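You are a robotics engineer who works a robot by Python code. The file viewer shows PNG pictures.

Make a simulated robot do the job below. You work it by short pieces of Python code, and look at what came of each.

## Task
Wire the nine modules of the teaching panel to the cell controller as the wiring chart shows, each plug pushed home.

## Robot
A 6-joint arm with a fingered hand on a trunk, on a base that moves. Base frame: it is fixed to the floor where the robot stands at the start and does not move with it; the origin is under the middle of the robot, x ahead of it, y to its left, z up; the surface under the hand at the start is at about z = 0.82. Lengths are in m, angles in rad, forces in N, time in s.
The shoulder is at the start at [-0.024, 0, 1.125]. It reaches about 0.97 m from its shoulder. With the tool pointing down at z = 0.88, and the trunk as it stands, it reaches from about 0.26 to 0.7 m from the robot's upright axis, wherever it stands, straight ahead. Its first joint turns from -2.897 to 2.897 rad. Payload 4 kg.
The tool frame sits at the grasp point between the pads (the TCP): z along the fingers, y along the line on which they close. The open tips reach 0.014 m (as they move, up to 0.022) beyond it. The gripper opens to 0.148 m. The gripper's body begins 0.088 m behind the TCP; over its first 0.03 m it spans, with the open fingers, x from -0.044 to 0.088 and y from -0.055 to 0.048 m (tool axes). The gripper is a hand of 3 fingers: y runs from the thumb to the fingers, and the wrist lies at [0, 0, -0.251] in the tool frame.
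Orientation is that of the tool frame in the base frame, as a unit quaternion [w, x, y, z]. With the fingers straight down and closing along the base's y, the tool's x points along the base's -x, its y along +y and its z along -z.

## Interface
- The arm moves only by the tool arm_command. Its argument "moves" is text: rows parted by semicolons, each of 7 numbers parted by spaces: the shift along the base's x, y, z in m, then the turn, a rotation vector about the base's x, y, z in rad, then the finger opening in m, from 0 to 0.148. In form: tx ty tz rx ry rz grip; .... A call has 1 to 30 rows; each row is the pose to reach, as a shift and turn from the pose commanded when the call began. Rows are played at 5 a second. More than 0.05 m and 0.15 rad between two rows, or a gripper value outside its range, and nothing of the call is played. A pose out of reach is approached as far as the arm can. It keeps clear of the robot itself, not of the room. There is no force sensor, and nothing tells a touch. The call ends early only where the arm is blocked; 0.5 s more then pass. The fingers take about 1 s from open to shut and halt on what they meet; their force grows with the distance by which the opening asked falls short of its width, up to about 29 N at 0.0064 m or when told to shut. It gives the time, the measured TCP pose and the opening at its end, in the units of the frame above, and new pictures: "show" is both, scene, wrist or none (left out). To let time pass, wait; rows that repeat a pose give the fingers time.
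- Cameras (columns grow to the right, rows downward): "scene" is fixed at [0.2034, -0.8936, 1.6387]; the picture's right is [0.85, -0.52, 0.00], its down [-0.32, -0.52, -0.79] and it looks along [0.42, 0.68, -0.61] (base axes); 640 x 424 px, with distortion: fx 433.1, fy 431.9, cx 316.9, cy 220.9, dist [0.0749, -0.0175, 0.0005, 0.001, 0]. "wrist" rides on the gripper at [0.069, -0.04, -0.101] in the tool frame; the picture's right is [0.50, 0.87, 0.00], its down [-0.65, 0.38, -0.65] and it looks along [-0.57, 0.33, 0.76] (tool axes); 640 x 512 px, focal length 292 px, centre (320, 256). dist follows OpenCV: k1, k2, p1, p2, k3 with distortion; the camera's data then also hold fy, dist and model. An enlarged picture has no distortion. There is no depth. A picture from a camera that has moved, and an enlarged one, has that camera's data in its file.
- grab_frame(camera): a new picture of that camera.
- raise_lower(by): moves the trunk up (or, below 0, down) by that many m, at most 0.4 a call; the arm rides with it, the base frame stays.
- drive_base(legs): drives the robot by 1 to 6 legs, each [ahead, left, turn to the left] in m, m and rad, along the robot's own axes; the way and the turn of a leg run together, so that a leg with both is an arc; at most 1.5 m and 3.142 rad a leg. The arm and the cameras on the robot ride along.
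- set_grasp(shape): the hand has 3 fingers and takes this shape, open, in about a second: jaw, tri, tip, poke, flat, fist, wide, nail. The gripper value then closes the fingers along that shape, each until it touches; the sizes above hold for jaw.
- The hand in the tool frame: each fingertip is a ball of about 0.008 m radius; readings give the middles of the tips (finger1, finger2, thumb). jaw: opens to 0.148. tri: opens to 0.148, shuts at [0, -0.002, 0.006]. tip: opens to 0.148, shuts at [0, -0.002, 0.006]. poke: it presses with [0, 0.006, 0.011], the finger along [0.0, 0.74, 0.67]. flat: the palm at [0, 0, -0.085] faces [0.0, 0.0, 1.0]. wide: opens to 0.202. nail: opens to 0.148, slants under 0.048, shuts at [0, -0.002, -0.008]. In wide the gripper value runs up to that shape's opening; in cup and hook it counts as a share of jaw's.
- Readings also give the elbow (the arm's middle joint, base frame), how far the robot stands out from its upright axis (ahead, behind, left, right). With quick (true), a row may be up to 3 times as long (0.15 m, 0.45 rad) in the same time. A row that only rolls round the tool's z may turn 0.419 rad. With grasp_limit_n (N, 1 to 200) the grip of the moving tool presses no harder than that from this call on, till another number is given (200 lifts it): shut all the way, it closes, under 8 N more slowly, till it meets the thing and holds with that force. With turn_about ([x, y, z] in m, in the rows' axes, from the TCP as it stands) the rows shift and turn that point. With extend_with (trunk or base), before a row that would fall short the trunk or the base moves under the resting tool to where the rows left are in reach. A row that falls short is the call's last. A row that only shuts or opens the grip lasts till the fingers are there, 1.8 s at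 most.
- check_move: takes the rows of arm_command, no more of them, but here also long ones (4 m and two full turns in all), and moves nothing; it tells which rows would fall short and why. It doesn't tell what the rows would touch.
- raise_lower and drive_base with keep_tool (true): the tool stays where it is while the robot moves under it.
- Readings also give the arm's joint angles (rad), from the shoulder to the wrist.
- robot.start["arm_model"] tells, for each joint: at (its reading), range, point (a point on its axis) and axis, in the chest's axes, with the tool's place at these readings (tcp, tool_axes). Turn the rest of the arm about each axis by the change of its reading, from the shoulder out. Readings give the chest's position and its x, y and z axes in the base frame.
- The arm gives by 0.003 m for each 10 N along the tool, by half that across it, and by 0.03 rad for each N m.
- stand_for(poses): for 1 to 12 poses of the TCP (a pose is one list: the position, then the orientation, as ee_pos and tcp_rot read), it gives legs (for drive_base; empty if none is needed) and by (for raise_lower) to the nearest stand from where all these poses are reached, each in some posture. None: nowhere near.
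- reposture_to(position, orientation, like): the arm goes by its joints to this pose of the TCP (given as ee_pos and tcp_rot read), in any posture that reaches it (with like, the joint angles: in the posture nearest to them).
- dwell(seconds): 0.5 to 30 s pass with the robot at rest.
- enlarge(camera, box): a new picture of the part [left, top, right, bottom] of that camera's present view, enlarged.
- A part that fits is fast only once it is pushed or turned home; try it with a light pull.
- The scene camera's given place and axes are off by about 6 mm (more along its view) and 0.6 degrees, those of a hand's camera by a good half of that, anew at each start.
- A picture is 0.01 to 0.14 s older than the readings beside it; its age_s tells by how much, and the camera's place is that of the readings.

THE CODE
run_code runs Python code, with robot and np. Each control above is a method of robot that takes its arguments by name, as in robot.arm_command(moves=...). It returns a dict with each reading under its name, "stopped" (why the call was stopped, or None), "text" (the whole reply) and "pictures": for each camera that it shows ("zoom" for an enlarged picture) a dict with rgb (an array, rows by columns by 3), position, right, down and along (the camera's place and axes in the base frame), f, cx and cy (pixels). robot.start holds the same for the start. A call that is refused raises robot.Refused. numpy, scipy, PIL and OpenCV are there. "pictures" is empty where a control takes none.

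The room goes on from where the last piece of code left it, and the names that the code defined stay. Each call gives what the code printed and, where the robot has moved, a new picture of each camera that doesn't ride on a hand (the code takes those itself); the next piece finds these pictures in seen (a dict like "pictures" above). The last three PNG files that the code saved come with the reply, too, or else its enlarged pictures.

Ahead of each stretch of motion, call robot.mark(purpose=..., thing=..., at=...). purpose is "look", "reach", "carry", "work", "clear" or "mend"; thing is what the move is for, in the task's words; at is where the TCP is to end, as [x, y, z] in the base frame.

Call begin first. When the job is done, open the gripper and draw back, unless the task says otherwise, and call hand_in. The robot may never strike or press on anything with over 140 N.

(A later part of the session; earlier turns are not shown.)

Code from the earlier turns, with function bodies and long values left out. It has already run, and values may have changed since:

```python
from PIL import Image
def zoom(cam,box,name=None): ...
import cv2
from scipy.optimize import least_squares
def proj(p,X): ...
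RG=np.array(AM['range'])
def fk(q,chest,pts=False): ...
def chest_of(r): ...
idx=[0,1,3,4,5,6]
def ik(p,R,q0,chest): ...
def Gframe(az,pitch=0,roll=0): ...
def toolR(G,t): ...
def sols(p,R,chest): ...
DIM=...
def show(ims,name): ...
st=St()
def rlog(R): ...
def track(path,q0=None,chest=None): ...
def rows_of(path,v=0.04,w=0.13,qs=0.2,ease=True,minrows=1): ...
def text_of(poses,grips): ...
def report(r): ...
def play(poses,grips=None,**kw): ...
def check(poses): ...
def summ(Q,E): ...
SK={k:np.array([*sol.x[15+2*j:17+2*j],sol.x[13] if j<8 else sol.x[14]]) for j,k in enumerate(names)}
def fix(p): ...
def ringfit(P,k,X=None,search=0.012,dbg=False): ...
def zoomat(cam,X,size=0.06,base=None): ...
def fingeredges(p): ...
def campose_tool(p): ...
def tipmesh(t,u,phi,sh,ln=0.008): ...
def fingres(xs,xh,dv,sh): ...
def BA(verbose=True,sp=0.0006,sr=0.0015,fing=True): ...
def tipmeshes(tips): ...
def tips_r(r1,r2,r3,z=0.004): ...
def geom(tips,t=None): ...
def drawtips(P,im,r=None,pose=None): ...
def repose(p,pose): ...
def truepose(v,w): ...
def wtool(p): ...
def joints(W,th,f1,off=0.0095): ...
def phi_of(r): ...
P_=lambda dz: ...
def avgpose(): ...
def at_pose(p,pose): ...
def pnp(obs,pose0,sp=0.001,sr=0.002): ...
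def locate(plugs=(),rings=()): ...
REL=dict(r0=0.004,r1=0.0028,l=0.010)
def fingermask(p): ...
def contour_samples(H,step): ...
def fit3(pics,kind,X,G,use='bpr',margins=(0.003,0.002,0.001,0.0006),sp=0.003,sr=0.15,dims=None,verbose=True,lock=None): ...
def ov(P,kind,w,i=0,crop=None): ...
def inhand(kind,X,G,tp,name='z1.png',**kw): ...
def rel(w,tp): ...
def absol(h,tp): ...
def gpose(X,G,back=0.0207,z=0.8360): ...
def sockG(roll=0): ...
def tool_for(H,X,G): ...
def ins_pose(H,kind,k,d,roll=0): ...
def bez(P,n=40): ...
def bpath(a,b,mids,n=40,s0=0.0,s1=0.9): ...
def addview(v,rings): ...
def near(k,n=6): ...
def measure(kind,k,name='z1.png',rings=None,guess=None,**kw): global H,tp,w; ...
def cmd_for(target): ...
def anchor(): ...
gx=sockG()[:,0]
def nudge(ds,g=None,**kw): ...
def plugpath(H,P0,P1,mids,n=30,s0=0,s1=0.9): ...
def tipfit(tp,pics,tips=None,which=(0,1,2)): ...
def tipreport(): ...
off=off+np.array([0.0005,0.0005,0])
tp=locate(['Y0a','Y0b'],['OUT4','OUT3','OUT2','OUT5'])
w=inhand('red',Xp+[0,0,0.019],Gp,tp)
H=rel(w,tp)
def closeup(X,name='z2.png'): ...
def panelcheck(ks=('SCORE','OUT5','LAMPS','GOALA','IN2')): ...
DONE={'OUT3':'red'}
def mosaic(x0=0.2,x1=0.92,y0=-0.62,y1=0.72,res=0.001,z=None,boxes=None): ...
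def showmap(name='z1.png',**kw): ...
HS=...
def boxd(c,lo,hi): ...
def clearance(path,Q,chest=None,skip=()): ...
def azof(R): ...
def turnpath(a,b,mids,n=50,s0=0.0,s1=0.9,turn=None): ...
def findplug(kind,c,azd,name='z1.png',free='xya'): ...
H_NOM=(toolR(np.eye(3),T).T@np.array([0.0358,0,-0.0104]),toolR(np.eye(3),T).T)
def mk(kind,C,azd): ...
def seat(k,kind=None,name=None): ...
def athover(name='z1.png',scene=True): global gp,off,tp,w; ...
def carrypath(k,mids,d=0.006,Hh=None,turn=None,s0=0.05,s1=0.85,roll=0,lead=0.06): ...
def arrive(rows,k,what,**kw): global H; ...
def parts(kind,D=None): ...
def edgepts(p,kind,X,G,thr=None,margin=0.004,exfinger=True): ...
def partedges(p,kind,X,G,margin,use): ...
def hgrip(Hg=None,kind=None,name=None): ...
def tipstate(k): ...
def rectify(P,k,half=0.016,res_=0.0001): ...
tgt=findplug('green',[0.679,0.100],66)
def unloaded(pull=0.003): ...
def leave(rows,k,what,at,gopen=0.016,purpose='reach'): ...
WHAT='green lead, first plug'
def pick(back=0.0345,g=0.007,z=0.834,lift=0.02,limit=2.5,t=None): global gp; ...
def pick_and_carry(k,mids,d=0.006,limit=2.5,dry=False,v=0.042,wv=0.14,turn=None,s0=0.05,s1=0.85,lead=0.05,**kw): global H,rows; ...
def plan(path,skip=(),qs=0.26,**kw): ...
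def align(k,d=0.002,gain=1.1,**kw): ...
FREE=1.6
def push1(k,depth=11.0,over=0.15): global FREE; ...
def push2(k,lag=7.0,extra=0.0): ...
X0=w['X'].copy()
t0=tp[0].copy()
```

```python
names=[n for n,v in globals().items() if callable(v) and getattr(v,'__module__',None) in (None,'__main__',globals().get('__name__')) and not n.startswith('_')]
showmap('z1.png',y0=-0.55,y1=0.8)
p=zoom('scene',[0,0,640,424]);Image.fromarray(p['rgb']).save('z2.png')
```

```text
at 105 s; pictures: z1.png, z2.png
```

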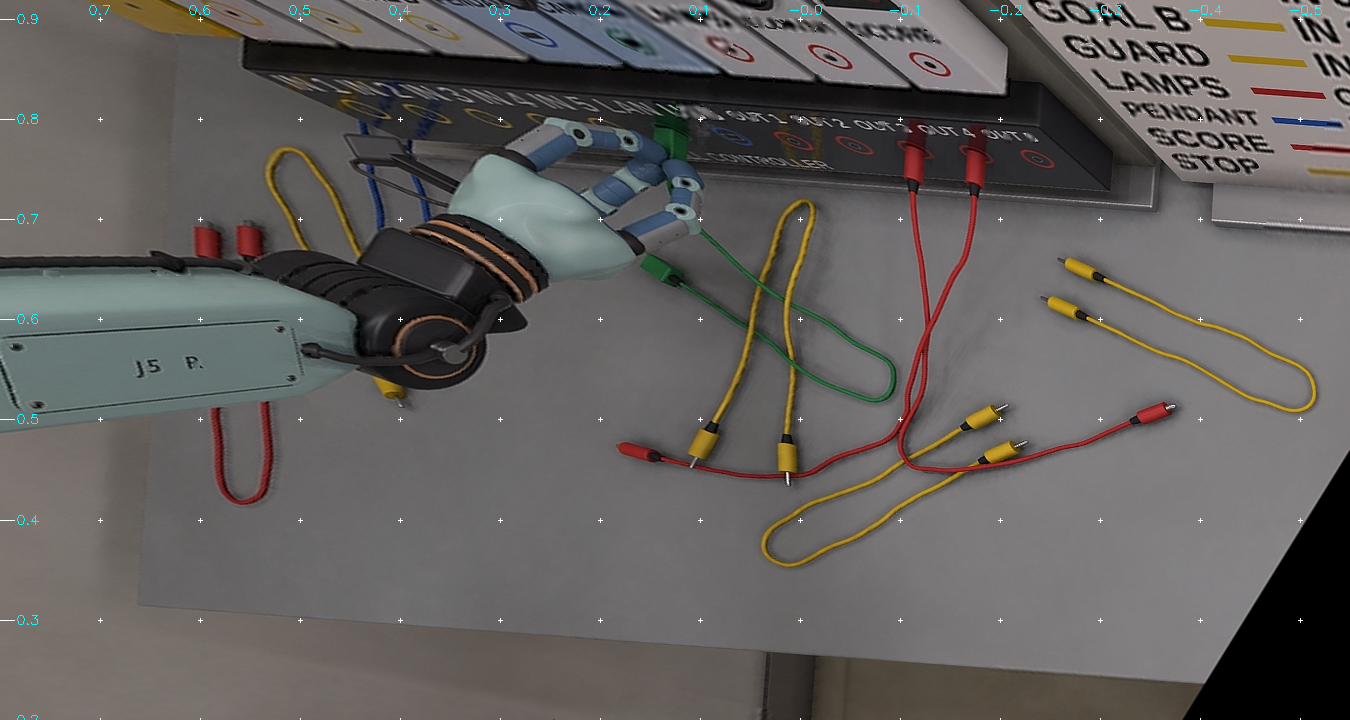

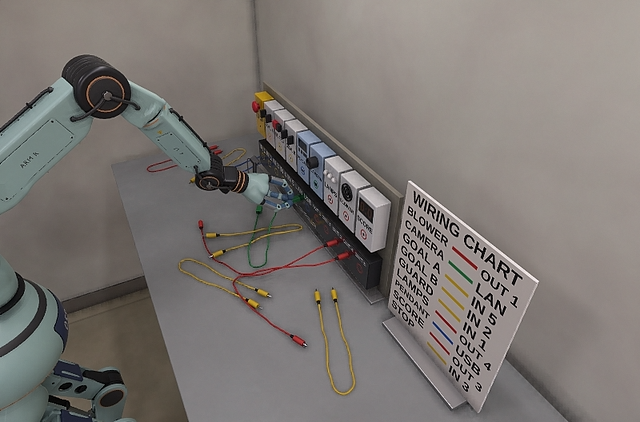

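```python
for r,p,R in st.log:
    m=np.array(r['ee_pos']);print('%.1f'%r['time'],np.round(p,4),'lag',np.round((p-m)@gx*1000,1),'gap',r['finger_gap'],'az %.0f'%np.degrees(azof(R)))
a=zoomat('scene',[0.6,0.03,0.823],0.2);Image.fromarray(a['rgb']).save('z1.png')
b=zoomat('scene',[0.46,-0.05,0.823],0.25);Image.fromarray(b['rgb']).save('z2.png')
c=zoom('wrist',[0,0,640,512]);Image.fromarray(c['rgb']).save('z3.png')
```

```text
4.5 [ 0.4523 -0.3078  0.9093] lag -0.5 gap 0.0318 az 26
5.8 [ 0.4616 -0.3036  0.8622] lag 0.6 gap 0.0446 az 26
6.6 [ 0.4613 -0.3022  0.8521] lag -0.5 gap 0.0314 az 26
9.1 [ 0.4596 -0.3026  0.8433] lag -0.0 gap 0.0238 az 26
10.1 [ 0.4596 -0.3026  0.8423] lag -0.9 gap 0.0073 az 26
11.4 [ 0.4596 -0.3026  0.8673] lag 0.7 gap 0.0002 az 26
14.0 [ 0.4596 -0.3026  0.8533] lag 1.6 gap 0.0246 az 26
14.8 [ 0.4613 -0.3029  0.8407] lag -0.1 gap 0.0249 az 26
16.3 [ 0.4613 -0.3029  0.839 ] lag 0.7 gap 0.0178 az 26
17.8 [ 0.4613 -0.3029  0.8547] lag -1.6 gap 0.0135 az 26
20.8 [ 0.4613 -0.3029  0.8359] lag 0.0 gap 0.0186 az 26
22.3 [ 0.4613 -0.3029  0.8717] lag -1.0 gap 0.0123 az 26
24.2 [ 0.4613 -0.3029  0.8537] lag -0.6 gap 0.022 az 26
27.2 [ 0.4646 -0.3024  0.862 ] lag -0.9 gap 0.015 az 28
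29.8 [ 0.6834 -0.1764  0.9075] lag -0.3 gap 0.013 az -4
30.7 [ 0.69   -0.1763  0.9083] lag 0.7 gap 0.013 az -3
31.6 [ 0.6967 -0.1761  0.9084] lag 1.9 gap 0.0138 az -2
32.5 [ 0.6997 -0.1763  0.9084] lag -0.5 gap 0.0109 az -2
33.9 [ 0.6399 -0.1719  0.9004] lag -1.6 gap 0.0151 az -2
36.1 [ 0.6941 -0.1785  0.887 ] lag -1.0 gap 0.0246 az 2
37.6 [ 0.6955 -0.1782  0.8852] lag 1.0 gap 0.0149 az 2
40.0 [ 0.6943 -0.1773  0.9051] lag -0.0 gap 0.0132 az 3
41.1 [ 0.701  -0.1777  0.904 ] lag -0.2 gap 0.0132 az 3
45.8 [ 0.6391 -0.1736  0.85  ] lag 0.6 gap 0.0141 az -4
48.8 [ 0.6383 -0.1748  0.86  ] lag -0.5 gap 0.009 az -5
50.4 [ 0.6748 -0.1747  0.9043] lag 0.4 gap 0.009 az -5
51.6 [ 0.6829 -0.1756  0.9053] lag 1.9 gap 0.0089 az -5
53.3 [ 0.6486 -0.1728  0.8403] lag -0.7 gap 0.0045 az -5
55.1 [ 0.62 -0.19  0.95] lag -2.6 gap 0.0173 az -4
60.0 [ 0.6776 -0.1555  0.846 ] lag -0.7 gap 0.0175 az -5
60.7 [ 0.6781 -0.155   0.835 ] lag -0.8 gap 0.0172 az -5
61.6 [ 0.6781 -0.155   0.831 ] lag 1.4 gap 0.0157 az -5
63.9 [ 0.6781 -0.155   0.854 ] lag -0.8 gap 0.0095 az -5
65.2 [ 0.6741 -0.176   0.9039] lag 0.1 gap 0.0096 az -6
66.3 [ 0.6857 -0.1757  0.9021] lag 3.1 gap 0.0097 az -6
66.8 [ 0.6907 -0.176   0.9036] lag 6.1 gap 0.0097 az -6
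68.0 [ 0.6907 -0.1756  0.9069] lag 4.9 gap 0.0101 az -6
68.6 [ 0.6947 -0.1759  0.9069] lag 5.5 gap 0.0102 az -6
69.0 [ 0.6962 -0.176   0.9069] lag 6.8 gap 0.0103 az -6
69.8 [ 0.6867 -0.1753  0.9069] lag -0.2 gap 0.0089 az -6
70.4 [ 0.6837 -0.1751  0.9069] lag -0.5 gap 0.0081 az -6
75.0 [0.5144 0.278  0.85  ] lag -0.0 gap 0.0166 az -42
77.3 [0.5134 0.2768 0.858 ] lag 1.1 gap 0.0081 az -42
81.5 [ 0.6683 -0.232   0.9061] lag 0.8 gap 0.0065 az -4
84.8 [ 0.5482 -0.0701  0.85  ] lag -0.3 gap 0.0154 az -56
86.2 [ 0.5475 -0.0699  0.834 ] lag -0.2 gap 0.0102 az -56
87.2 [ 0.5475 -0.0699  0.858 ] lag -0.1 gap 0.0097 az -56
90.4 [ 0.6693 -0.232   0.9061] lag -1.0 gap 0.0088 az -4
91.7 [ 0.6833 -0.2337  0.9048] lag 3.4 gap 0.0089 az -4
92.8 [ 0.6931 -0.2348  0.9085] lag 5.3 gap 0.0083 az -4
93.7 [ 0.6816 -0.234   0.9085] lag 0.5 gap 0.0079 az -4
97.3 [0.6686 0.0798 0.852 ] lag -0.1 gap 0.0164 az 62
98.7 [0.6683 0.0795 0.834 ] lag 0.2 gap 0.0085 az 63
101.8 [0.6876 0.0474 0.9061] lag -1.2 gap 0.0076 az -4
102.5 [0.6865 0.0493 0.9035] lag -1.0 gap 0.0076 az -10
103.7 [0.698  0.0479 0.9035] lag 1.3 gap 0.0084 az -10
104.8 [0.7097 0.0471 0.904 ] lag 7.0 gap 0.0094 az -10
105.1 [0.7117 0.0469 0.904 ] lag 8.8 gap 0.0089 az -10
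at 105 s; pictures: z1.png, z2.png, z3.png
```

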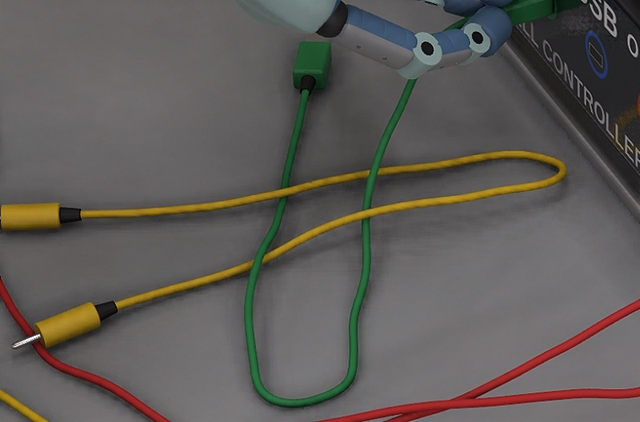

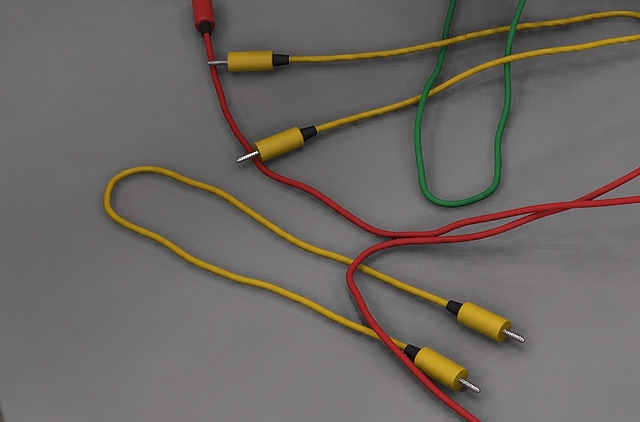

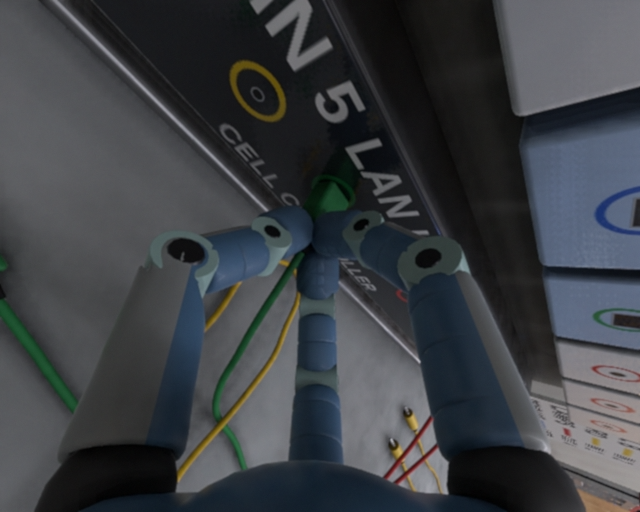

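```python
print({k:(v if k not in('pictures','arm_model','text') else '...') for k,v in st.r.items()})
print(robot.start['text'][:1500])
print(np.degrees(RG).round())
print(HS)
ch0=chest_of(st.r)
def chest_at(yb,dz=0,xb=0): 
    return (ch0[0]+np.array([xb,yb,dz]),ch0[1])
def negsol(p,R,ch):
    S=[q for q in sols(p,R,ch) if q[5]<0]
    return S
for k in ['SCORE','BLOWER','LAMPS','CAMERA','PENDANT','GOALB','GUARD','GOALA','STOP','IN1','IN2','IN5','OUT1','USB']:
    e_=ins_pose(H_NOM,'red',k,-0.009);s=k.ljust(8)
    for yb,dz in((-0.08,0),(0,0),(0.25,0),(0,0.1)):
        S=negsol(*e_,chest_at(yb,dz));s+=' | '+(str(np.round(np.degrees(S[0][[3,4,5,6]])).astype(int).tolist()) if S else 'none').ljust(22)
    print(s)
```

```text
{'stopped': None, 'text': '...', 'time': 105.1, 'ee_pos': [0.7029, 0.0475, 0.905], 'tcp_rot': [0.162, 0.866, 0.145, 0.451], 'finger_gap': 0.0089, 'shape': 'jaw', 'fingertips': [[0.0049, 0.0027, 0.0046], [-0.0104, 0.0057, 0.0053], [-0.0006, -0.0116, 0.0041]], 'joint angles': [-0.161, 0.798, 0.0, 1.686, 0.614, -0.534, 0.684], 'elbow': [0.2966, 0.0458, 1.3197], "joints allow a turn about the tool's z of": [2.269, -3.665], 'trunk travel left (down, up)': [-0.275, 0.042], 'robot x, y, heading': [-0.0038, 0.0005, 0.003], 'stands out': [0.722, 0.279, 0.351, 0.26], 'chest position': [-0.0564, -0.0002, 1.1291], 'chest axes': [[0.9914, 0.0, -0.1306], [0.0, 1.0, -0.0001], [0.1306, 0.0001, 0.9914]], 'pictures': '...'}
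time: 0.0
ee_pos: [0.2937, -0.2612, 1.2264]
tcp_rot: [0.001, 0.0, 1.0, 0.0]
finger_gap: 0.1478
shape: jaw
fingertips: [[0.071, 0.0419, 0.0061], [-0.0709, 0.0409, 0.0061], [-0.0002, -0.082, 0.0065]]
joint angles: [0.773, -0.026, 0.0, 1.662, 0.094, 1.412, -2.354]
elbow: [0.0438, -0.0193, 1.4947]
trunk travel left (down, up): [-0.275, 0.042]
robot x, y, heading: [-0.0038, 0.0005, 0.003]
stands out: [0.377, 0.278, 0.351, 0.353]
chest position: [-0.0542, 0.0011, 1.1306]
chest axes: [[0.9912, 0.0, -0.1322], [0.0, 1.0, 0.0], [0.1322, 0.0, 0.9912]]
[[-164.  164.]
 [ -84.  118.]
 [   0.    0.]
 [   2.  147.]
 [-164.  164.]
 [-115.  115.]
 [-172.  172.]]
[(array([0.   , 0.   , 0.004]), 0.02, 'tips'), (array([ 0.045,  0.026, -0.044]), 0.014, 'knuckle'), (array([-0.045,  0.026, -0.044]), 0.014, 'knuckle'), (array([ 0.   , -0.052, -0.044]), 0.014, 'knuckle'), (array([ 0.026,  0.015, -0.016]), 0.011, 'knuckle'), (array([-0.026,  0.015, -0.016]), 0.011, 'knuckle'), (array([ 0.   , -0.03 , -0.016]), 0.011, 'knuckle'), (array([ 0.  ,  0.  , -0.11]), 0.048, 'palm'), (array([ 0.  ,  0.  , -0.17]), 0.042, 'flange'), (array([ 0.076, -0.044, -0.108]), 0.026, 'cam')]
SCORE    | [96, -53, -20, 104]    | [88, -73, -24, 120]    | none                   | [87, -54, -28, 100]   
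BLOWER   | [101, -30, -17, 85]    | [95, -55, -20, 105]    | [54, -108, -36, 153]   | [94, -37, -27, 86]    
LAMPS    | [102, -3, -16, 63]     | [99, -31, -17, 87]     | [71, -95, -29, 140]    | [98, -19, -26, 74]    
CAMERA   | [101, 26, -17, 40]     | [101, -3, -15, 63]     | [82, -80, -24, 128]    | [100, -2, -26, 62]    
PENDANT  | [97, 50, -19, 20]      | [100, 26, -16, 39]     | [90, -63, -19, 113]    | [99, 16, -26, 50]     
GOALB    | [90, 70, -23, 4]       | [96, 51, -19, 19]      | [94, -40, -15, 95]     | [95, 34, -26, 37]     
GUARD    | [81, 86, -28, -9]      | [89, 71, -23, 3]       | [96, -10, -13, 70]     | [88, 52, -27, 23]     
GOALA    | [67, 99, -33, -22]     | [80, 87, -27, -11]     | [96, 22, -14, 41]      | [79, 69, -29, 8]      
STOP     | [47, 112, -41, -36]    | [66, 100, -33, -23]    | [92, 50, -16, 18]      | [65, 87, -32, -8]     
IN1      | [46, 102, -37, -23]    | [65, 85, -32, -6]      | [91, 30, -24, 39]      | [58, 77, -32, 3]      
IN2      | [62, 89, -33, -9]      | [76, 72, -29, 6]       | [94, 17, -24, 49]      | [69, 63, -31, 17]     
IN5      | [89, 51, -28, 24]      | [94, 34, -27, 37]      | [93, -22, -25, 76]     | [88, 27, -33, 45]     
OUT1     | [100, 14, -28, 51]     | [100, -3, -27, 63]     | [80, -61, -27, 106]    | [94, -2, -34, 62]     
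USB      | [98, 26, -28, 43]      | [99, 9, -27, 55]       | [86, -48, -26, 96]     | [93, 7, -34, 57]
at 105 s; pictures: none, as the robot has not moved
```

```python
def handpt(t,u,z): return np.array([u*np.cos(t)+z*np.sin(t),0,u*np.sin(t)-z*np.cos(t)])
def bpose(X,G,t,behind=0.017,zp=0.8267):
    """body pinch: thumb+finger2 'behind' m behind the body's front, their middles at commanded height zp"""
    G=Gframe(np.arctan2(G[1,0],G[0,0]));m=handpt(t,-0.0078,0.005)
    p=X-(behind+m[0])*G[:,0];p[2]=zp-m[2];return p,toolR(G,t)
T45=np.radians(45)
WHAT='red plug (lead from OUT 4)'
tgt=findplug('red',[0.468,0.165],75)
gp=bpose(tgt['X'],tgt['G'],T45);hov=(gp[0]+[0,0,0.017],gp[1]);print(gp[0])
a0=unloaded();print(a0[0],st.p,tp[0])
path=turnpath(a0,hov,[a0[0]-0.06*gx+[0,0,0.02],[0.56,0.08,0.96],hov[0]+[0,-0.01,0.06]],s0=0.15,s1=0.85)
rows=plan(path,skip=['LAN'])
print(check([a0]+rows))
```

```text
red front [0.4719 0.1744 0.8273] az 74.2 pitch 0.0 roll -0.0 res 0.03 [[71, 0, 5, 0]] sd mm [0.17 0.07 0.01] deg [0.  0.  0.2] {}
[0.4678 0.1599 0.8358]
[0.6988 0.0479 0.904 ] [0.7117 0.0469 0.904 ] [0.7038 0.0476 0.9058]
q start [-9, 46, 0, 98, 34, -32, 41] end [1, 41, 0, 114, -94, -44, 86] min|q6| 32 limit margin 26 ikerr 0.0000
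clear {'panel': (0.018, 'tips', 0.0), 'board': (0.058, 'tips', 0.0)}
15 rows
every row is in reach
fingertips at the last pose, as now bent (base frame): [[0.47, 0.167, 0.854], [0.478, 0.157, 0.845], [0.459, 0.162, 0.845]]
at 105 s; pictures: scene, z1.png
```

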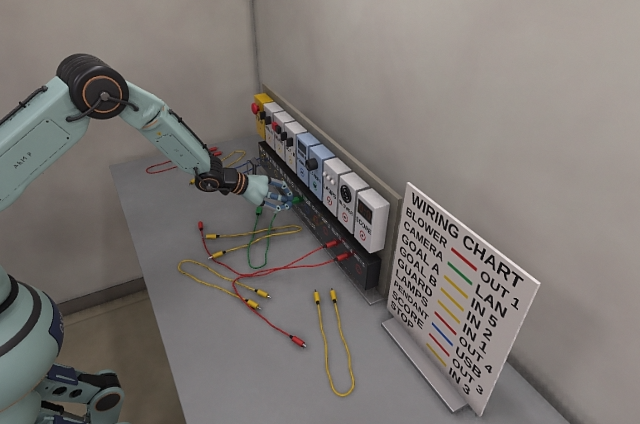

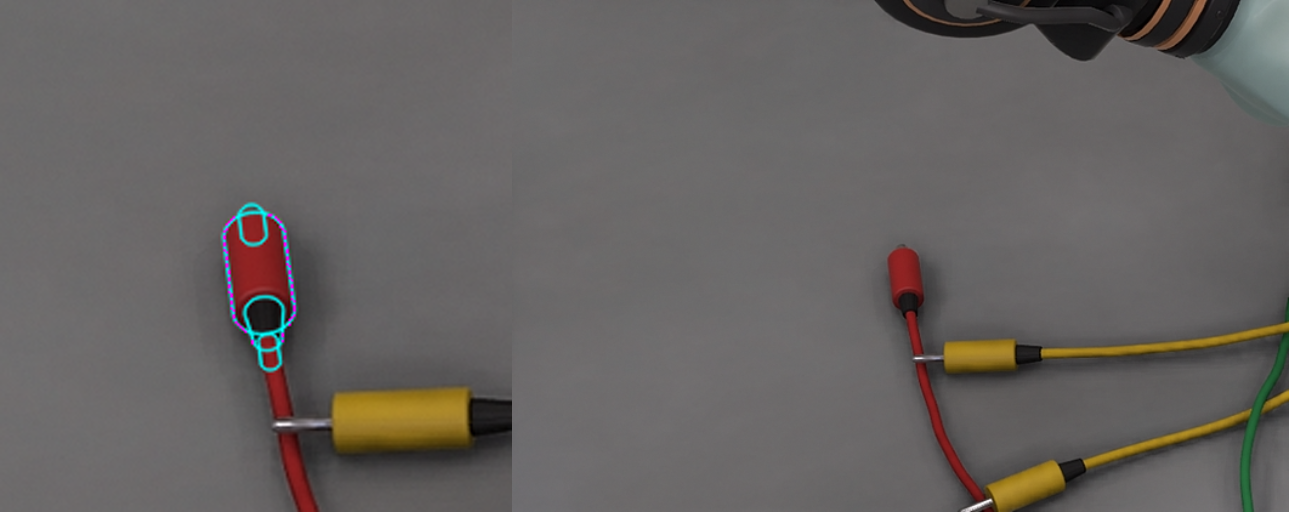

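```python
leave(rows,'LAN',WHAT,gp[0],gopen=0.023)
im=seat('LAN',name='z2.png')
athover()
```

```text
t 105.9 stopped: None pos [0.6997 0.0475 0.9056] err mm [ 0.9 -0.4  1.6] deg [-0.21 -0.09  0.05] gap 0.007 q [-9, 45, 0, 98, 34, -32, 41]
t 110.2 stopped: None pos [0.4663 0.1603 0.8517] err mm [-1.5  0.4 -1.1] deg [-0.19  0.14 -0.31] gap 0.0228 q [1, 40, 0, 115, -94, -43, 85]
LAN front gap mm 1.30 [83, 0, 19, 0]
red front [0.4703 0.1753 0.8273] az 73.9 pitch -0.0 roll -0.0 res 0.05 [[96, 0, 23, 0]] sd mm [0.11 0.08 0.01] deg [0.  0.  0.2] {}
red front [0.4703 0.1753 0.8273] az 73.9 pitch -0.0 roll -0.0 res 0.00 [[0, 0, 0, 0]] sd mm [3.   3.   0.01] deg [0.  0.  8.6] {}
red front [0.4716 0.1746 0.8273] az 73.9 pitch -0.0 roll -0.0 res 0.05 [[96, 0, 23, 0]] sd mm [0.1  0.08 0.01] deg [0.  0.  0.2] {}
true-cmd [ 0.2 -1.1 -0. ]
tips rel plug mm [[2.0, -1.2, 35.2], [-18.8, -18.1, 14.4], [-19.1, 16.1, 14.2]]
at 110 s; pictures: scene, z2.png, z1.png
```

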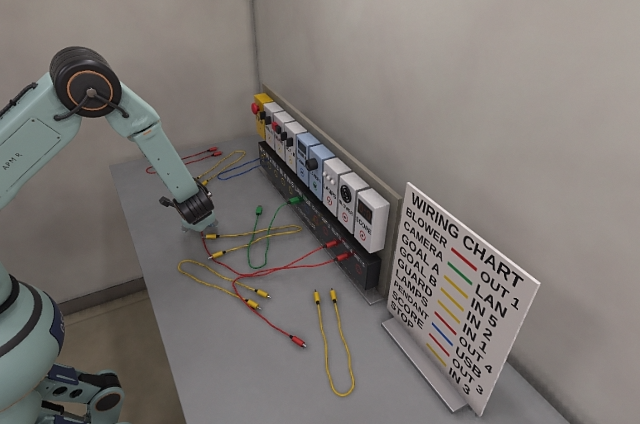

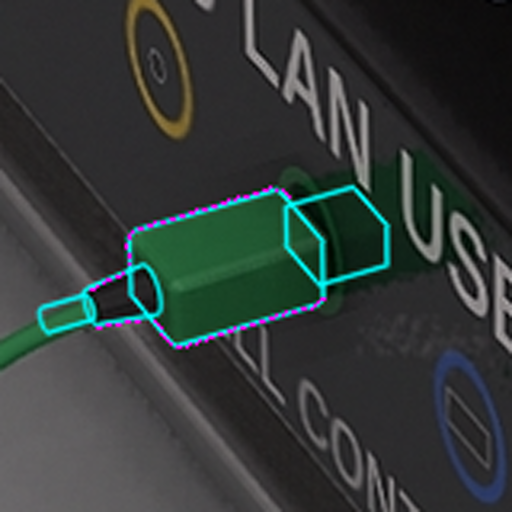

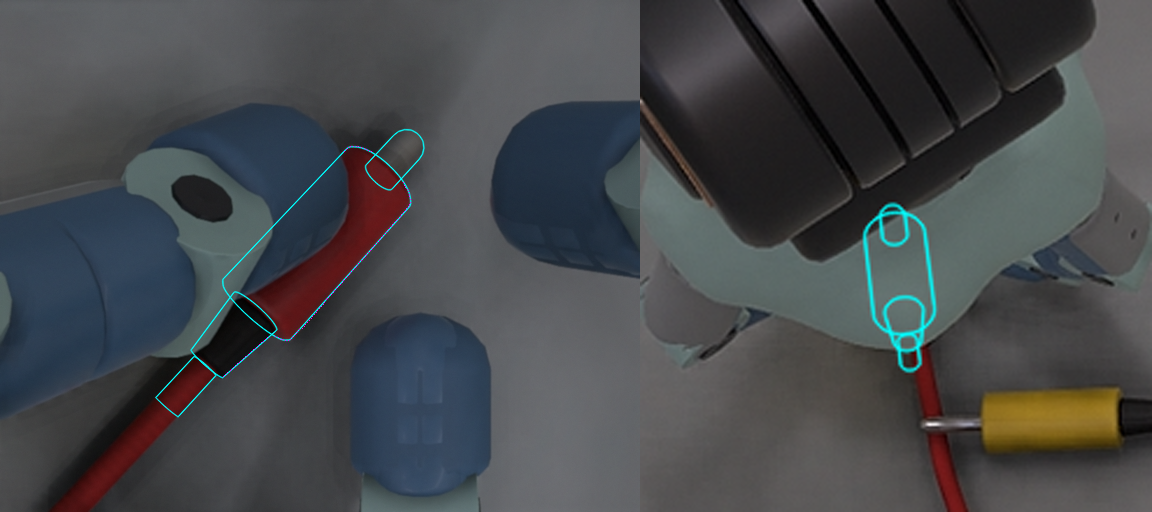

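```python
ims=[]
for k in ['LAN','OUT3']:
    P=fix(zoomat('scene',SK[k]-0.012*gx));c=proj(P,SK[k]-0.012*gx).astype(int)
    acc=np.mean([fix(zoomat('scene',SK[k]-0.012*gx))['rgb'].astype(float) for _ in range(6)],0)
    crop=acc[c[1]-70:c[1]+70,c[0]-80:c[0]+80];crop=(255*(crop/255)**0.6).astype(np.uint8)
    ims.append(cv2.resize(crop,(640,560),interpolation=cv2.INTER_CUBIC))
Image.fromarray(np.hstack(ims)).save('z1.png')
G=sockG();P=fix(zoomat('scene',SK['LAN']-0.015*gx))
for lock in ([1,2,3,4,5],[1,3,4,5],[2,3,4,5],[3],[]):
    w_=fit3([P],'green',SK['LAN']-0.001*gx,G,use='br',margins=(0.002,0.001,0.0006),lock=lock,verbose=False,sp=0.002,sr=0.03)
    print(lock,np.round(G.T@(w_['X']-SK['LAN'])*1000,2),np.round(np.degrees(rlog(G.T@w_['G'])),1))
w_=fit3([P],'green',SK['LAN']-0.001*gx,G,use='br',margins=(0.002,0.001,0.0006),lock=[1,2,3,4,5],dims=['L'])
for k in ['USB','IN5','OUT1','OUT2']:
    Pk=fix(zoomat('scene',SK[k]));o=ringfit(Pk,k,search=0.004)
    if o: print(k,np.round((o['uv']-proj(Pk,SK[k]))/(Pk['f']/((SK[k]-Pk['position'])@Pk['along']))*1000,2),round(o['res'],2))
print(DIM['green'],REL)
```

```text
[1, 2, 3, 4, 5] [-1.35 -0.   -0.47] [ 0. -0.  0.]
[1, 3, 4, 5] [-1.35 -0.   -0.46] [ 0. -0.  0.]
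[2, 3, 4, 5] [-1.61 -0.61  0.  ] [ 0. -0.  0.]
[3] [-11.24 -22.53  17.41] [-0.  -1.7  0. ]
[] [-14.11 -28.91  22.34] [-2.3 -1.9 -0.3]
green front [0.7396 0.0435 0.8952] az -4.2 pitch 0.0 roll 0.0 res 0.20 [[82, 0, 19, 0]] sd mm [0.32 0.01 0.09] deg [0. 0. 0.] {'L': np.float64(0.02757)}
USB [-0.01  0.06] 0.05
IN5 [-0.05 -0.11] 0.04
OUT1 [0.03 0.11] 0.05
OUT2 [0.   0.09] 0.03
{'L': 0.0266, 'w': 0.0165, 'h': 0.013, 'pl': 0.0119, 'pw': 0.0118, 'ph': 0.0078} {'r0': 0.00403, 'r1': 0.0029, 'l': 0.01}
at 110 s; pictures: z1.png
```

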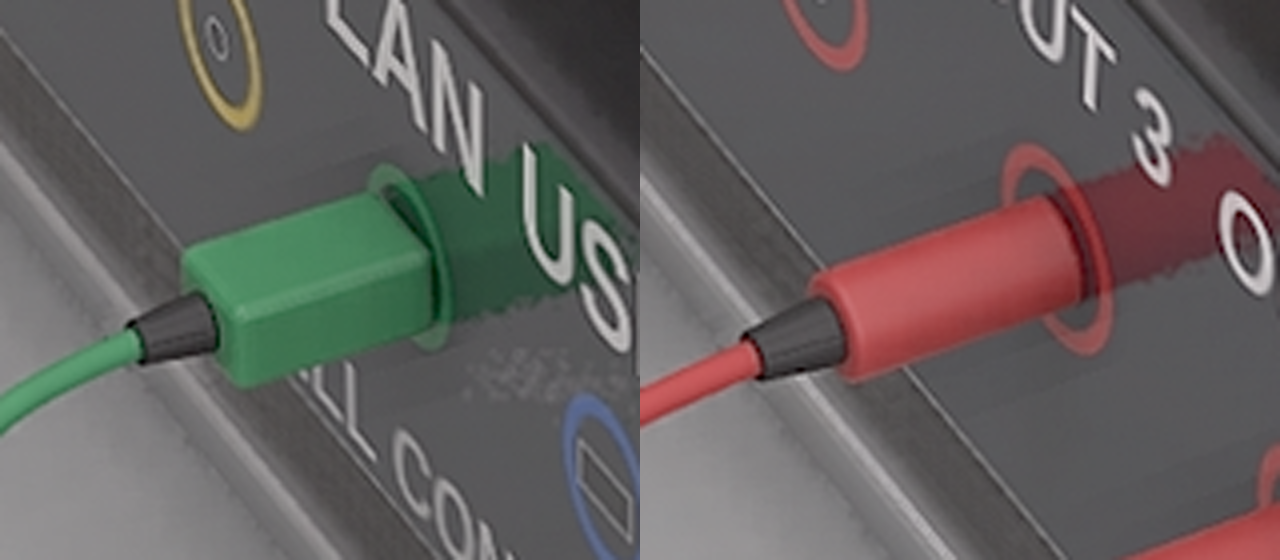

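```python
def Hbody(t,behind=0.017):
    Rt=toolR(np.eye(3),t);m=handpt(t,-0.0078,0.005);return (Rt.T@np.array([behind+m[0],0,m[2]+0.0005]),Rt.T)
def hold(t,behind=0.017,kind=None,name='z1.png',Hg=None):
    kind=kind or tgt['kind'];Hg=Hg or Hbody(t,behind);Rt=toolR(np.eye(3),t);p=zoom('wrist',[240,160,400,288]);P=wtool(p)
    w_=fit3([P],kind,Hg[0],Hg[1],use='bprc',sp=0.002,sr=0.1,verbose=False,margins=(0.004,0.003,0.002,0.001,0.0006))
    tips_=np.array(st.r['fingertips'])@Rt.T;m=(tips_[1]+tips_[2])/2
    o=Rt@P['position'];a_=Rt@w_['X'];d_=Rt@w_['G'][:,0];n=np.cross(a_-o,d_);n/=np.linalg.norm(n)
    z_=lambda x,y:(n@o-n[0]*x-n[1]*y)/n[2]
    print('axis above pair %.2f mm'%((z_(m[0],m[1])-m[2])*1000),'front rel pair',np.round((a_-m)*1000,1),'pitch %.1f yaw %.1f'%tuple(np.degrees([np.arcsin(d_[2]),np.arctan2(d_[1],d_[0])])),'top rel pair',np.round((tips_[0]-m)*1000,1),'pair spacing %.1f'%(np.linalg.norm(tips_[1]-tips_[2])*1000),[len(e) for e in w_['E'][0]])
    im=ov(P,kind,w_,0)
    if name: show([im],name)
    return w_
def bpick(t,behind=0.017,g=0.011,limit=5,zp=0.8267):
    global gp
    gp=bpose(w['X'],w['G'],t,behind,zp);g0=st.g
    return play([P_(z_) for z_ in[0.009,0.003,0,0,0,0]],[g0,g0,g0-0.003,g,g,g],grasp_limit_n=limit)
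r=bpick(T45);print(r['fingertips'])
Xs=np.array([0.652,-0.078,0.8272]);dn=bpose(Xs,Gframe(np.radians(-8)),T45)
robot.mark(purpose='carry',thing=WHAT+': bring it in front of LAMPS',at=[float(x) for x in dn[0]])
b0=P_(0)
r=play([(b0[0]+np.array(d_),b0[1]) for d_ in([0,0,0.005],[-0.008,0.002,0.014],[-0.03,0.002,0.02],[-0.055,-0.002,0.028],[-0.07,-0.008,0.04])]);print(r['fingertips'])
hold(T45)
```

```text
t 111.9 stopped: None pos [0.4669 0.1625 0.8359] err mm [-0.3  1.2  0.1] deg [-0.11  0.18  0.1 ] gap 0.0195 q [1, 43, 0, 114, -92, -43, 83]
[[0.0093, 0.0054, 0.0028], [-0.0124, 0.0083, 0.0042], [-0.0006, -0.0132, 0.0038]]
t 113.4 stopped: None pos [0.3964 0.1531 0.8772] err mm [-0.8 -0.2  1.4] deg [-0.27  0.1  -0.15] gap 0.0152 q [3, 33, 0, 129, -87, -44, 75]
[[0.0106, 0.0076, 0.0049], [-0.0123, 0.0067, 0.0052], [-0.0001, -0.0143, 0.0048]]
axis above pair -22.05 mm front rel pair [13.1 23.5  0. ] pitch 0.3 yaw 31.2 top rel pair [14.2 -1.5 14.4] pair spacing 24.3 [0, 0, 17, 6]
at 113 s; pictures: scene, z1.png
```

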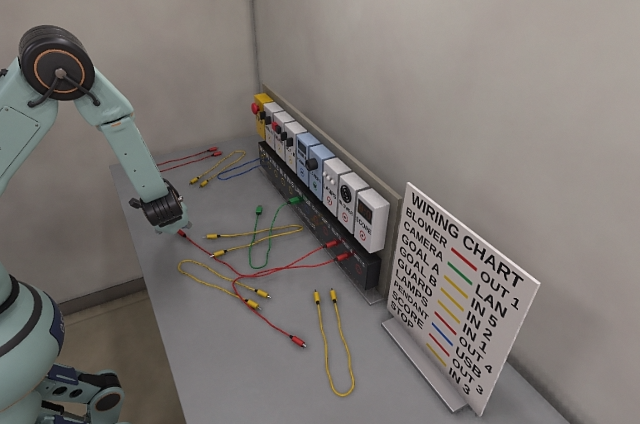

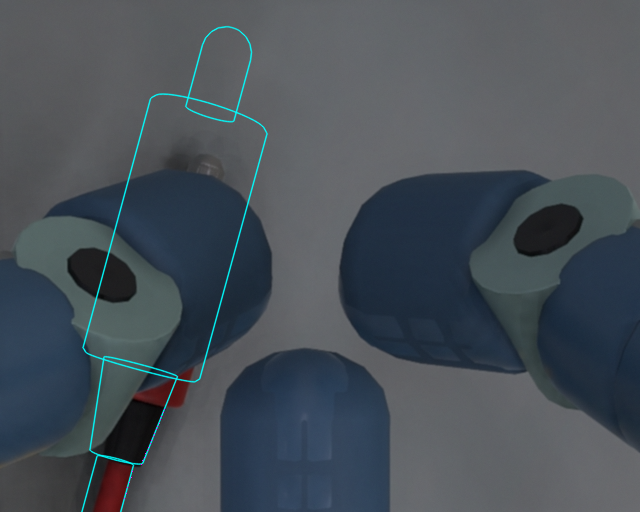

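```python
P=fix(zoomat('scene',[0.40,0.15,0.827],0.12));Image.fromarray(P['rgb']).save('z2.png')
tgt=findplug('red',[0.398,0.158],90)
def downR(az,flip=False):
    G=Gframe(az+(np.pi if flip else 0));return np.stack([G[:,0],-G[:,1],-G[:,2]],1)
C=tgt['X']-0.014*tgt['G'][:,0]
for fl in (0,1):
    for nm,p_,az_ in (('pick',C+[0,0,0.02],tgt['a']),('put',np.array([0.605,-0.085,0.825]),np.radians(-8))):
        print(nm,fl,[np.round(np.degrees(q)).astype(int).tolist() for q in sols(p_,downR(az_,fl),chest_of(st.r))])
```

```text
red front [0.405  0.1704 0.8273] az 103.8 pitch -0.0 roll 0.0 res 0.04 [[70, 0, 10, 0]] sd mm [0.31 0.08 0.01] deg [0.  0.  0.3] {}
pick 0 [[-20, 33, 0, 113, -6, 27, 11], [-20, 33, 0, 113, 174, -27, -169]]
put 0 [[8, 54, 0, 69, 1, 50, 90]]
pick 1 [[-20, 33, 0, 113, -6, 27, -169], [-20, 33, 0, 113, 174, -27, 11]]
put 1 [[8, 54, 0, 69, 1, 50, -90], [8, 54, 0, 69, -179, -50, 90]]
at 113 s; pictures: z2.png, z1.png
```

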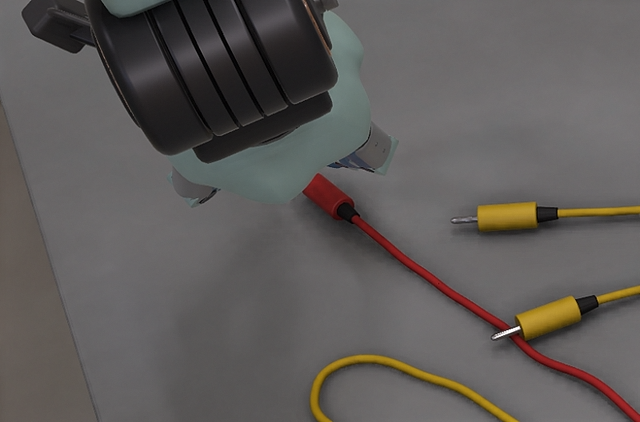

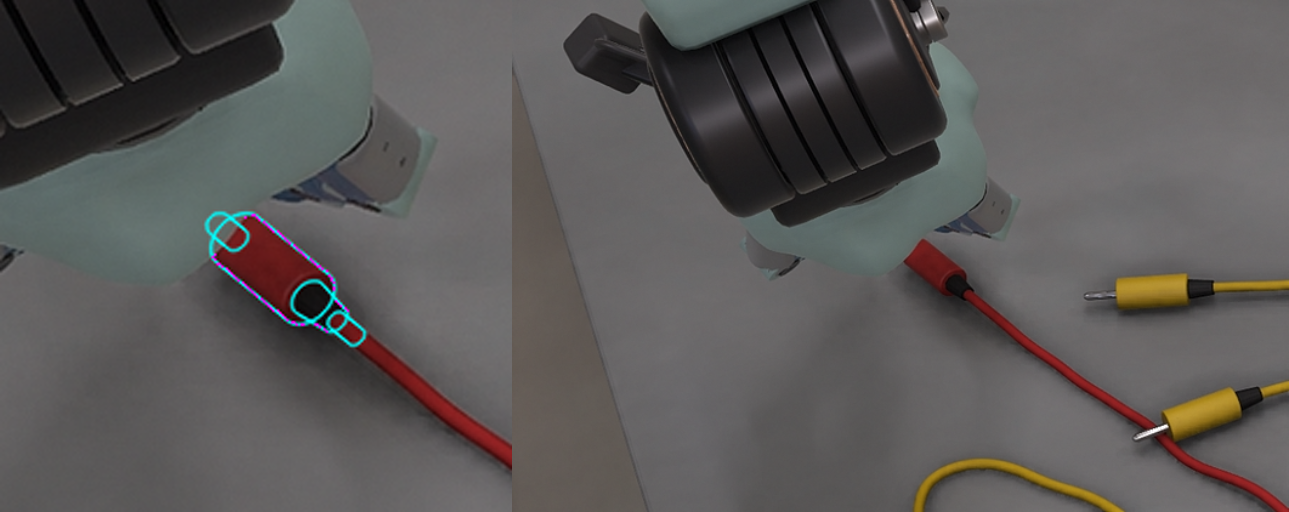

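```python
def wpath(P,q0,q1,s0=0.0,s1=1.0,chest=None):
    """TCP follows the points P while the wrist joints go linearly from q0 to q1"""
    chest=chest or chest_of(st.r);n=len(P);s=np.clip((np.linspace(0,1,n)-s0)/(s1-s0),0,1);s=0.6*s+0.4*(3*s*s-2*s**3);Q=[];path=[];q=np.array(q0,float)
    for p,x in zip(P,s):
        q=q.copy();q[4:]=np.array(q0[4:])*(1-x)+np.array(q1[4:])*x
        def f(v):
            qq=q.copy();qq[[0,1,3]]=v;return fk(qq,chest)[0]-p
        q[[0,1,3]]=least_squares(f,q[[0,1,3]],method='lm').x;Q.append(q);path.append((p,fk(q,chest)[1]))
    return path,np.array(Q)
def rowsQ(path,Q,v=0.04,w=0.13,qs=0.26):
    global track
    old=track;track=lambda p_:(Q,np.zeros(len(Q)))
    try: rows,_,_=rows_of(path,v=v,w=w,qs=qs)
    finally: track=old
    return rows
def pickq(pose,fam,q0=None):
    q0=np.array(st.r['joint angles']) if q0 is None else q0
    S=[q for q in sols(*pose,chest_of(st.r)) if q[5]*fam>0 and np.all(q[idx]>RG[idx,0]) and np.all(q[idx]<RG[idx,1])]
    return min(S,key=lambda q:np.abs(q-q0).max()) if S else None
def wplan(a,b,mids,fam,skip=(),s0=0.0,s1=0.95,**kw):
    q0=ik(*a,st.r['joint angles'],chest_of(st.r))[0];q1=pickq(b,fam,q0)
    path,Q=wpath(bez([a[0]]+[np.array(m) for m in mids]+[b[0]],60),q0,q1,s0,s1);summ(Q,np.zeros(1));clearance(path,Q,skip=skip)
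    rows=rowsQ(path,Q,**kw);rows[-1]=b;print(len(rows),'rows');return rows
dp=(np.r_[C[:2],0.865],downR(tgt['a']))
rows=wplan((st.p,st.R),dp,[st.p+[0,0,0.015]],+1)
r=robot.check_move(moves=text_of(rows,[st.g]*len(rows)));print(r['text'])
```

```text
q start [3, 33, 0, 129, -87, -44, 75] end [-20, 31, 0, 113, -5, 29, 11] min|q6| 0 limit margin 12 ikerr 0.0000
clear {}
10 rows
every row is in reach
fingertips at the last pose, as now bent (base frame): [[0.413, 0.169, 0.86], [0.417, 0.147, 0.86], [0.395, 0.153, 0.86]]
at 113 s; pictures: scene
```

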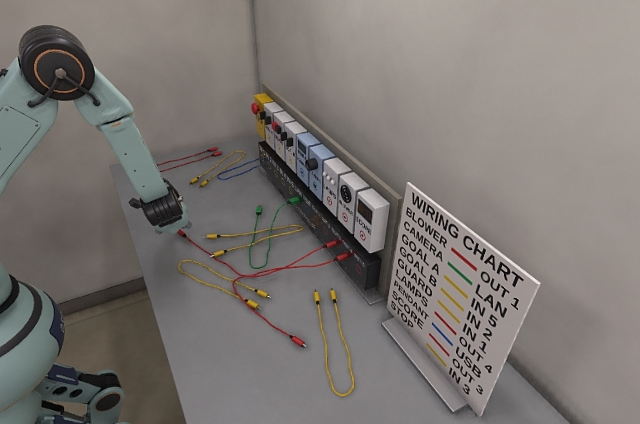

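```python
robot.mark(purpose='mend',thing=WHAT+': grip it anew after it slipped',at=[float(C[0]),float(C[1]),0.825])
r=play(rows,0.03,grasp_limit_n=200)
def shape(s):
    r=robot.set_grasp(shape=s);st.r=r;st.g=min(0.148,r['finger_gap']);report(r);print(r['fingertips']);return r
shape('nail')
p0=st.p.copy()
r=play([(p0+[0,0,-dz],st.R) for dz in(0.003,0.008,0.013,0.018,0.02)],[0.11,0.075,0.045,0.026,0.024]);print(r['fingertips'])
p=zoom('wrist',[160,128,480,384]);ps=zoomat('scene',C+[0,0,0.02],0.1)
show([p['rgb'],cv2.resize(ps['rgb'],(773,512))],'z1.png')
```

```text
t 115.8 stopped: None pos [0.4086 0.1567 0.8657] err mm [ 0.2 -0.1  0.7] deg [-0.11  0.23  0.02] gap 0.0301 q [-20, 30, 0, 113, -5, 30, 11]
t 116.7 stopped: None pos [0.4087 0.1566 0.8659] err mm [ 0.3 -0.2  0.9] deg [-0.02  0.16  0.02] gap 0.1406 q [-20, 30, 0, 113, -5, 29, 11]
[[0.07, 0.0392, 0.0058], [-0.0707, 0.0395, 0.0078], [0.0, -0.0814, 0.0061]]
t 118.3 stopped: None pos [0.4088 0.1557 0.845 ] err mm [ 0.4 -1.1  0. ] deg [-0.02  0.16  0.02] gap 0.0651 q [-20, 33, 0, 113, -6, 27, 11]
[[0.0289, 0.0179, -0.0051], [-0.0295, 0.0158, -0.0048], [0.0005, -0.0469, 0.0062]]
at 119 s; pictures: scene, z1.png
```

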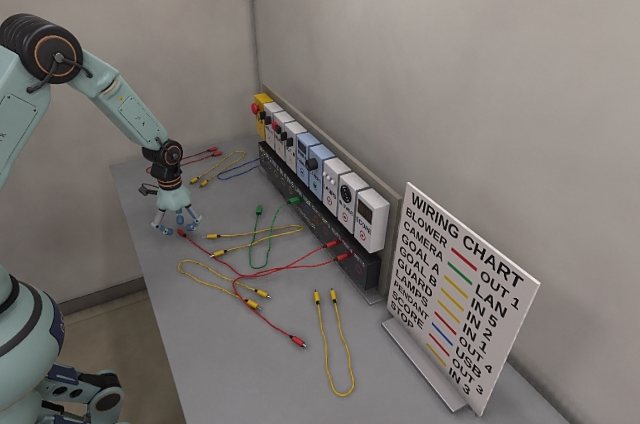

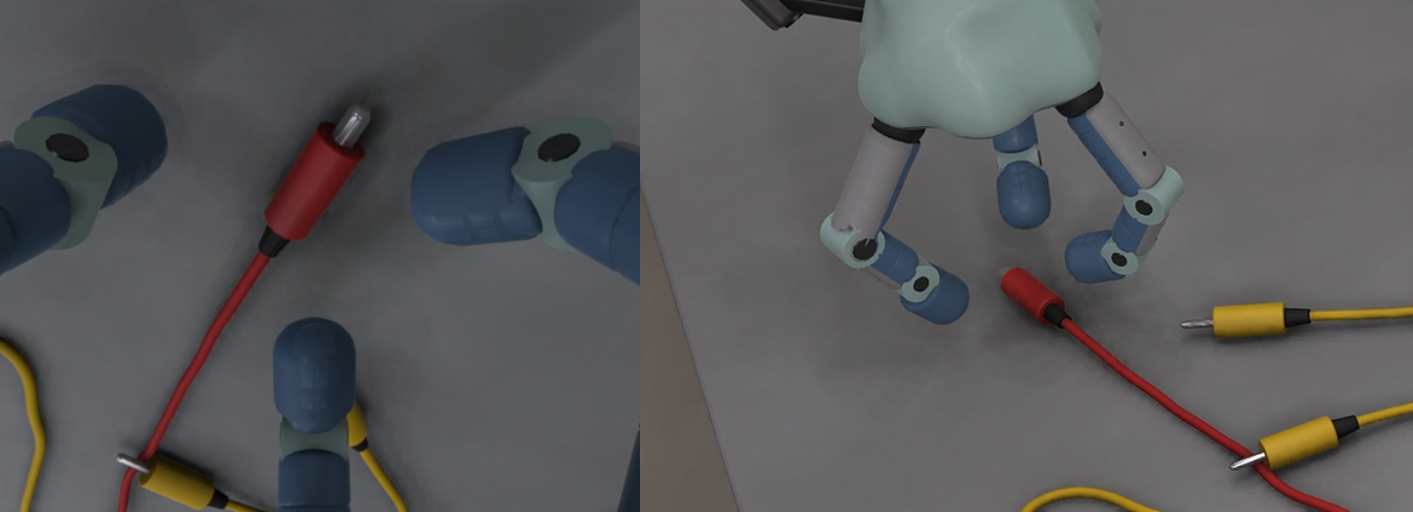

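```python
r=robot.grab_frame(camera='wrist');print({k:v for k,v in r.items() if k not in('pictures','text')});print(r['text'])
p=zoom('wrist',[160,128,480,384]);ps=zoomat('scene',C+[0,0,0.02],0.1)
show([p['rgb'],cv2.resize(ps['rgb'],(773,512))],'z1.png')
print(robot.check_move(moves='0 0 0 0 0 0 0.024')['text'])
```

```text
{'stopped': None, 'taken': ''}
taken
every row is in reach
fingertips at the last pose, as now bent (base frame): [[0.414, 0.177, 0.853], [0.422, 0.142, 0.853], [0.384, 0.151, 0.853]]
at 119 s; pictures: scene, z1.png
```

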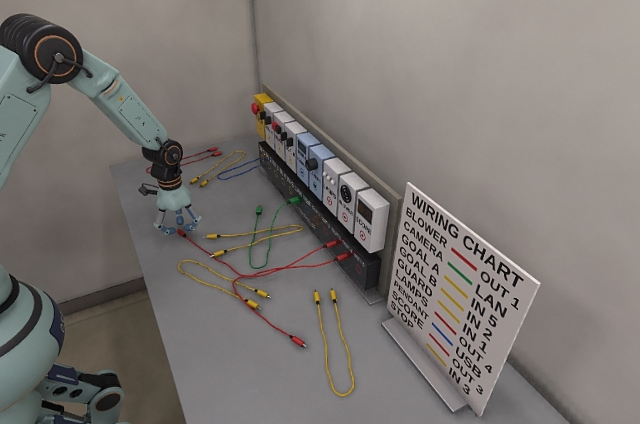

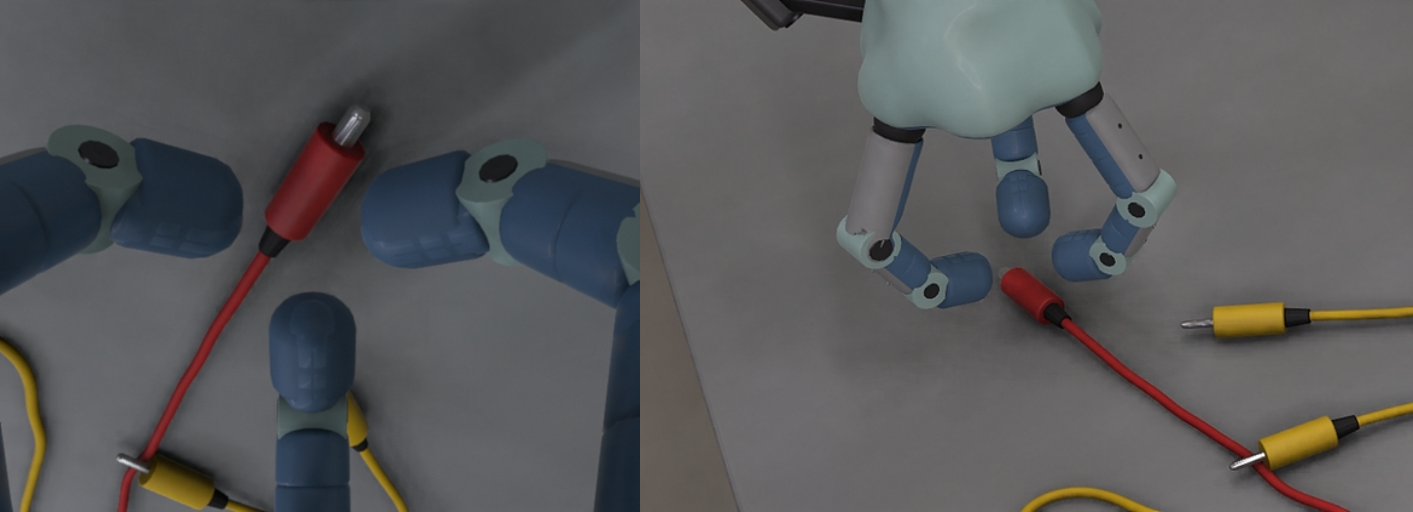

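```python
athover(name=None or 'z2.png')
def npose(X,G,z=0.8200,flip=False,kind=None):
    kind=kind or tgt['kind'];az=np.arctan2(G[1,0],G[0,0]);R=downR(az,flip);C=X-DIM[kind]['L']/2*Gframe(az)[:,0]
    p=C+0.0045*R[:,1];p[2]=z;return p,R
gp=npose(w['X'],w['G']);print(gp[0],off)
r=play([P_(z_) for z_ in(0.014,0.005,0.001,0)],[0.024]*4);print(r['fingertips'])
r=play([P_(0)],[0.0],grasp_limit_n=5);print(r['fingertips'])
r=play([P_(z_) for z_ in(0.004,0.012,0.02,0.028)]);print(r['fingertips'])
p=zoom('wrist',[240,180,400,308]);ps=zoomat('scene',C+[0,0,0.03],0.05)
show([p['rgb'],cv2.resize(ps['rgb'],(773,512))],'z1.png')
```

```text
red front [0.4035 0.1715 0.8273] az 103.7 pitch 0.0 roll -0.0 res 0.06 [[151, 0, 23, 0]] sd mm [0.16 0.07 0.01] deg [0.  0.  0.3] {}
red front [0.405  0.1705 0.8273] az 103.9 pitch 0.0 roll 0.0 res 0.04 [[78, 0, 10, 0]] sd mm [0.16 0.08 0.01] deg [0.  0.  0.2] {}
red front [0.4046 0.1708 0.8273] az 103.7 pitch 0.0 roll -0.0 res 0.06 [[151, 0, 23, 0]] sd mm [0.17 0.08 0.01] deg [0.  0.  0.2] {}
true-cmd [ 1.3 -1.1  1.3]
tips rel plug mm [[13.1, -19.2, 24.1], [-45.3, -17.2, 23.8], [-15.4, 45.6, 12.9]]
[0.4123 0.1583 0.82  ] [-0.0013  0.0011  0.    ]
t 120.0 stopped: None pos [0.4111 0.1587 0.8207] err mm [ 0.1 -0.7  0.7] deg [-0.02  0.16  0.07] gap 0.0238 q [-20, 36, 0, 112, -6, 25, 12]
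[[0.0166, 0.0104, -0.0071], [-0.0175, 0.0096, -0.0072], [0.0004, -0.0199, -0.0079]]
t 121.1 stopped: None pos [0.4109 0.1587 0.8202] err mm [-0.1 -0.7  0.2] deg [-0.02  0.16  0.07] gap 0.0174 q [-20, 37, 0, 112, -6, 25, 12]
[[0.0128, 0.0082, -0.0088], [-0.0119, 0.009, -0.0097], [-0.0004, -0.0165, -0.0075]]
t 122.3 stopped: None pos [0.4123 0.1589 0.8491] err mm [ 1.3 -0.5  1.1] deg [-0.02  0.16  0.07] gap 0.0164 q [-20, 33, 0, 112, -6, 28, 11]
[[0.0128, 0.0082, -0.0088], [-0.0112, 0.0074, -0.0084], [-0.0004, -0.0165, -0.0075]]
at 122 s; pictures: scene, z2.png, z1.png
```

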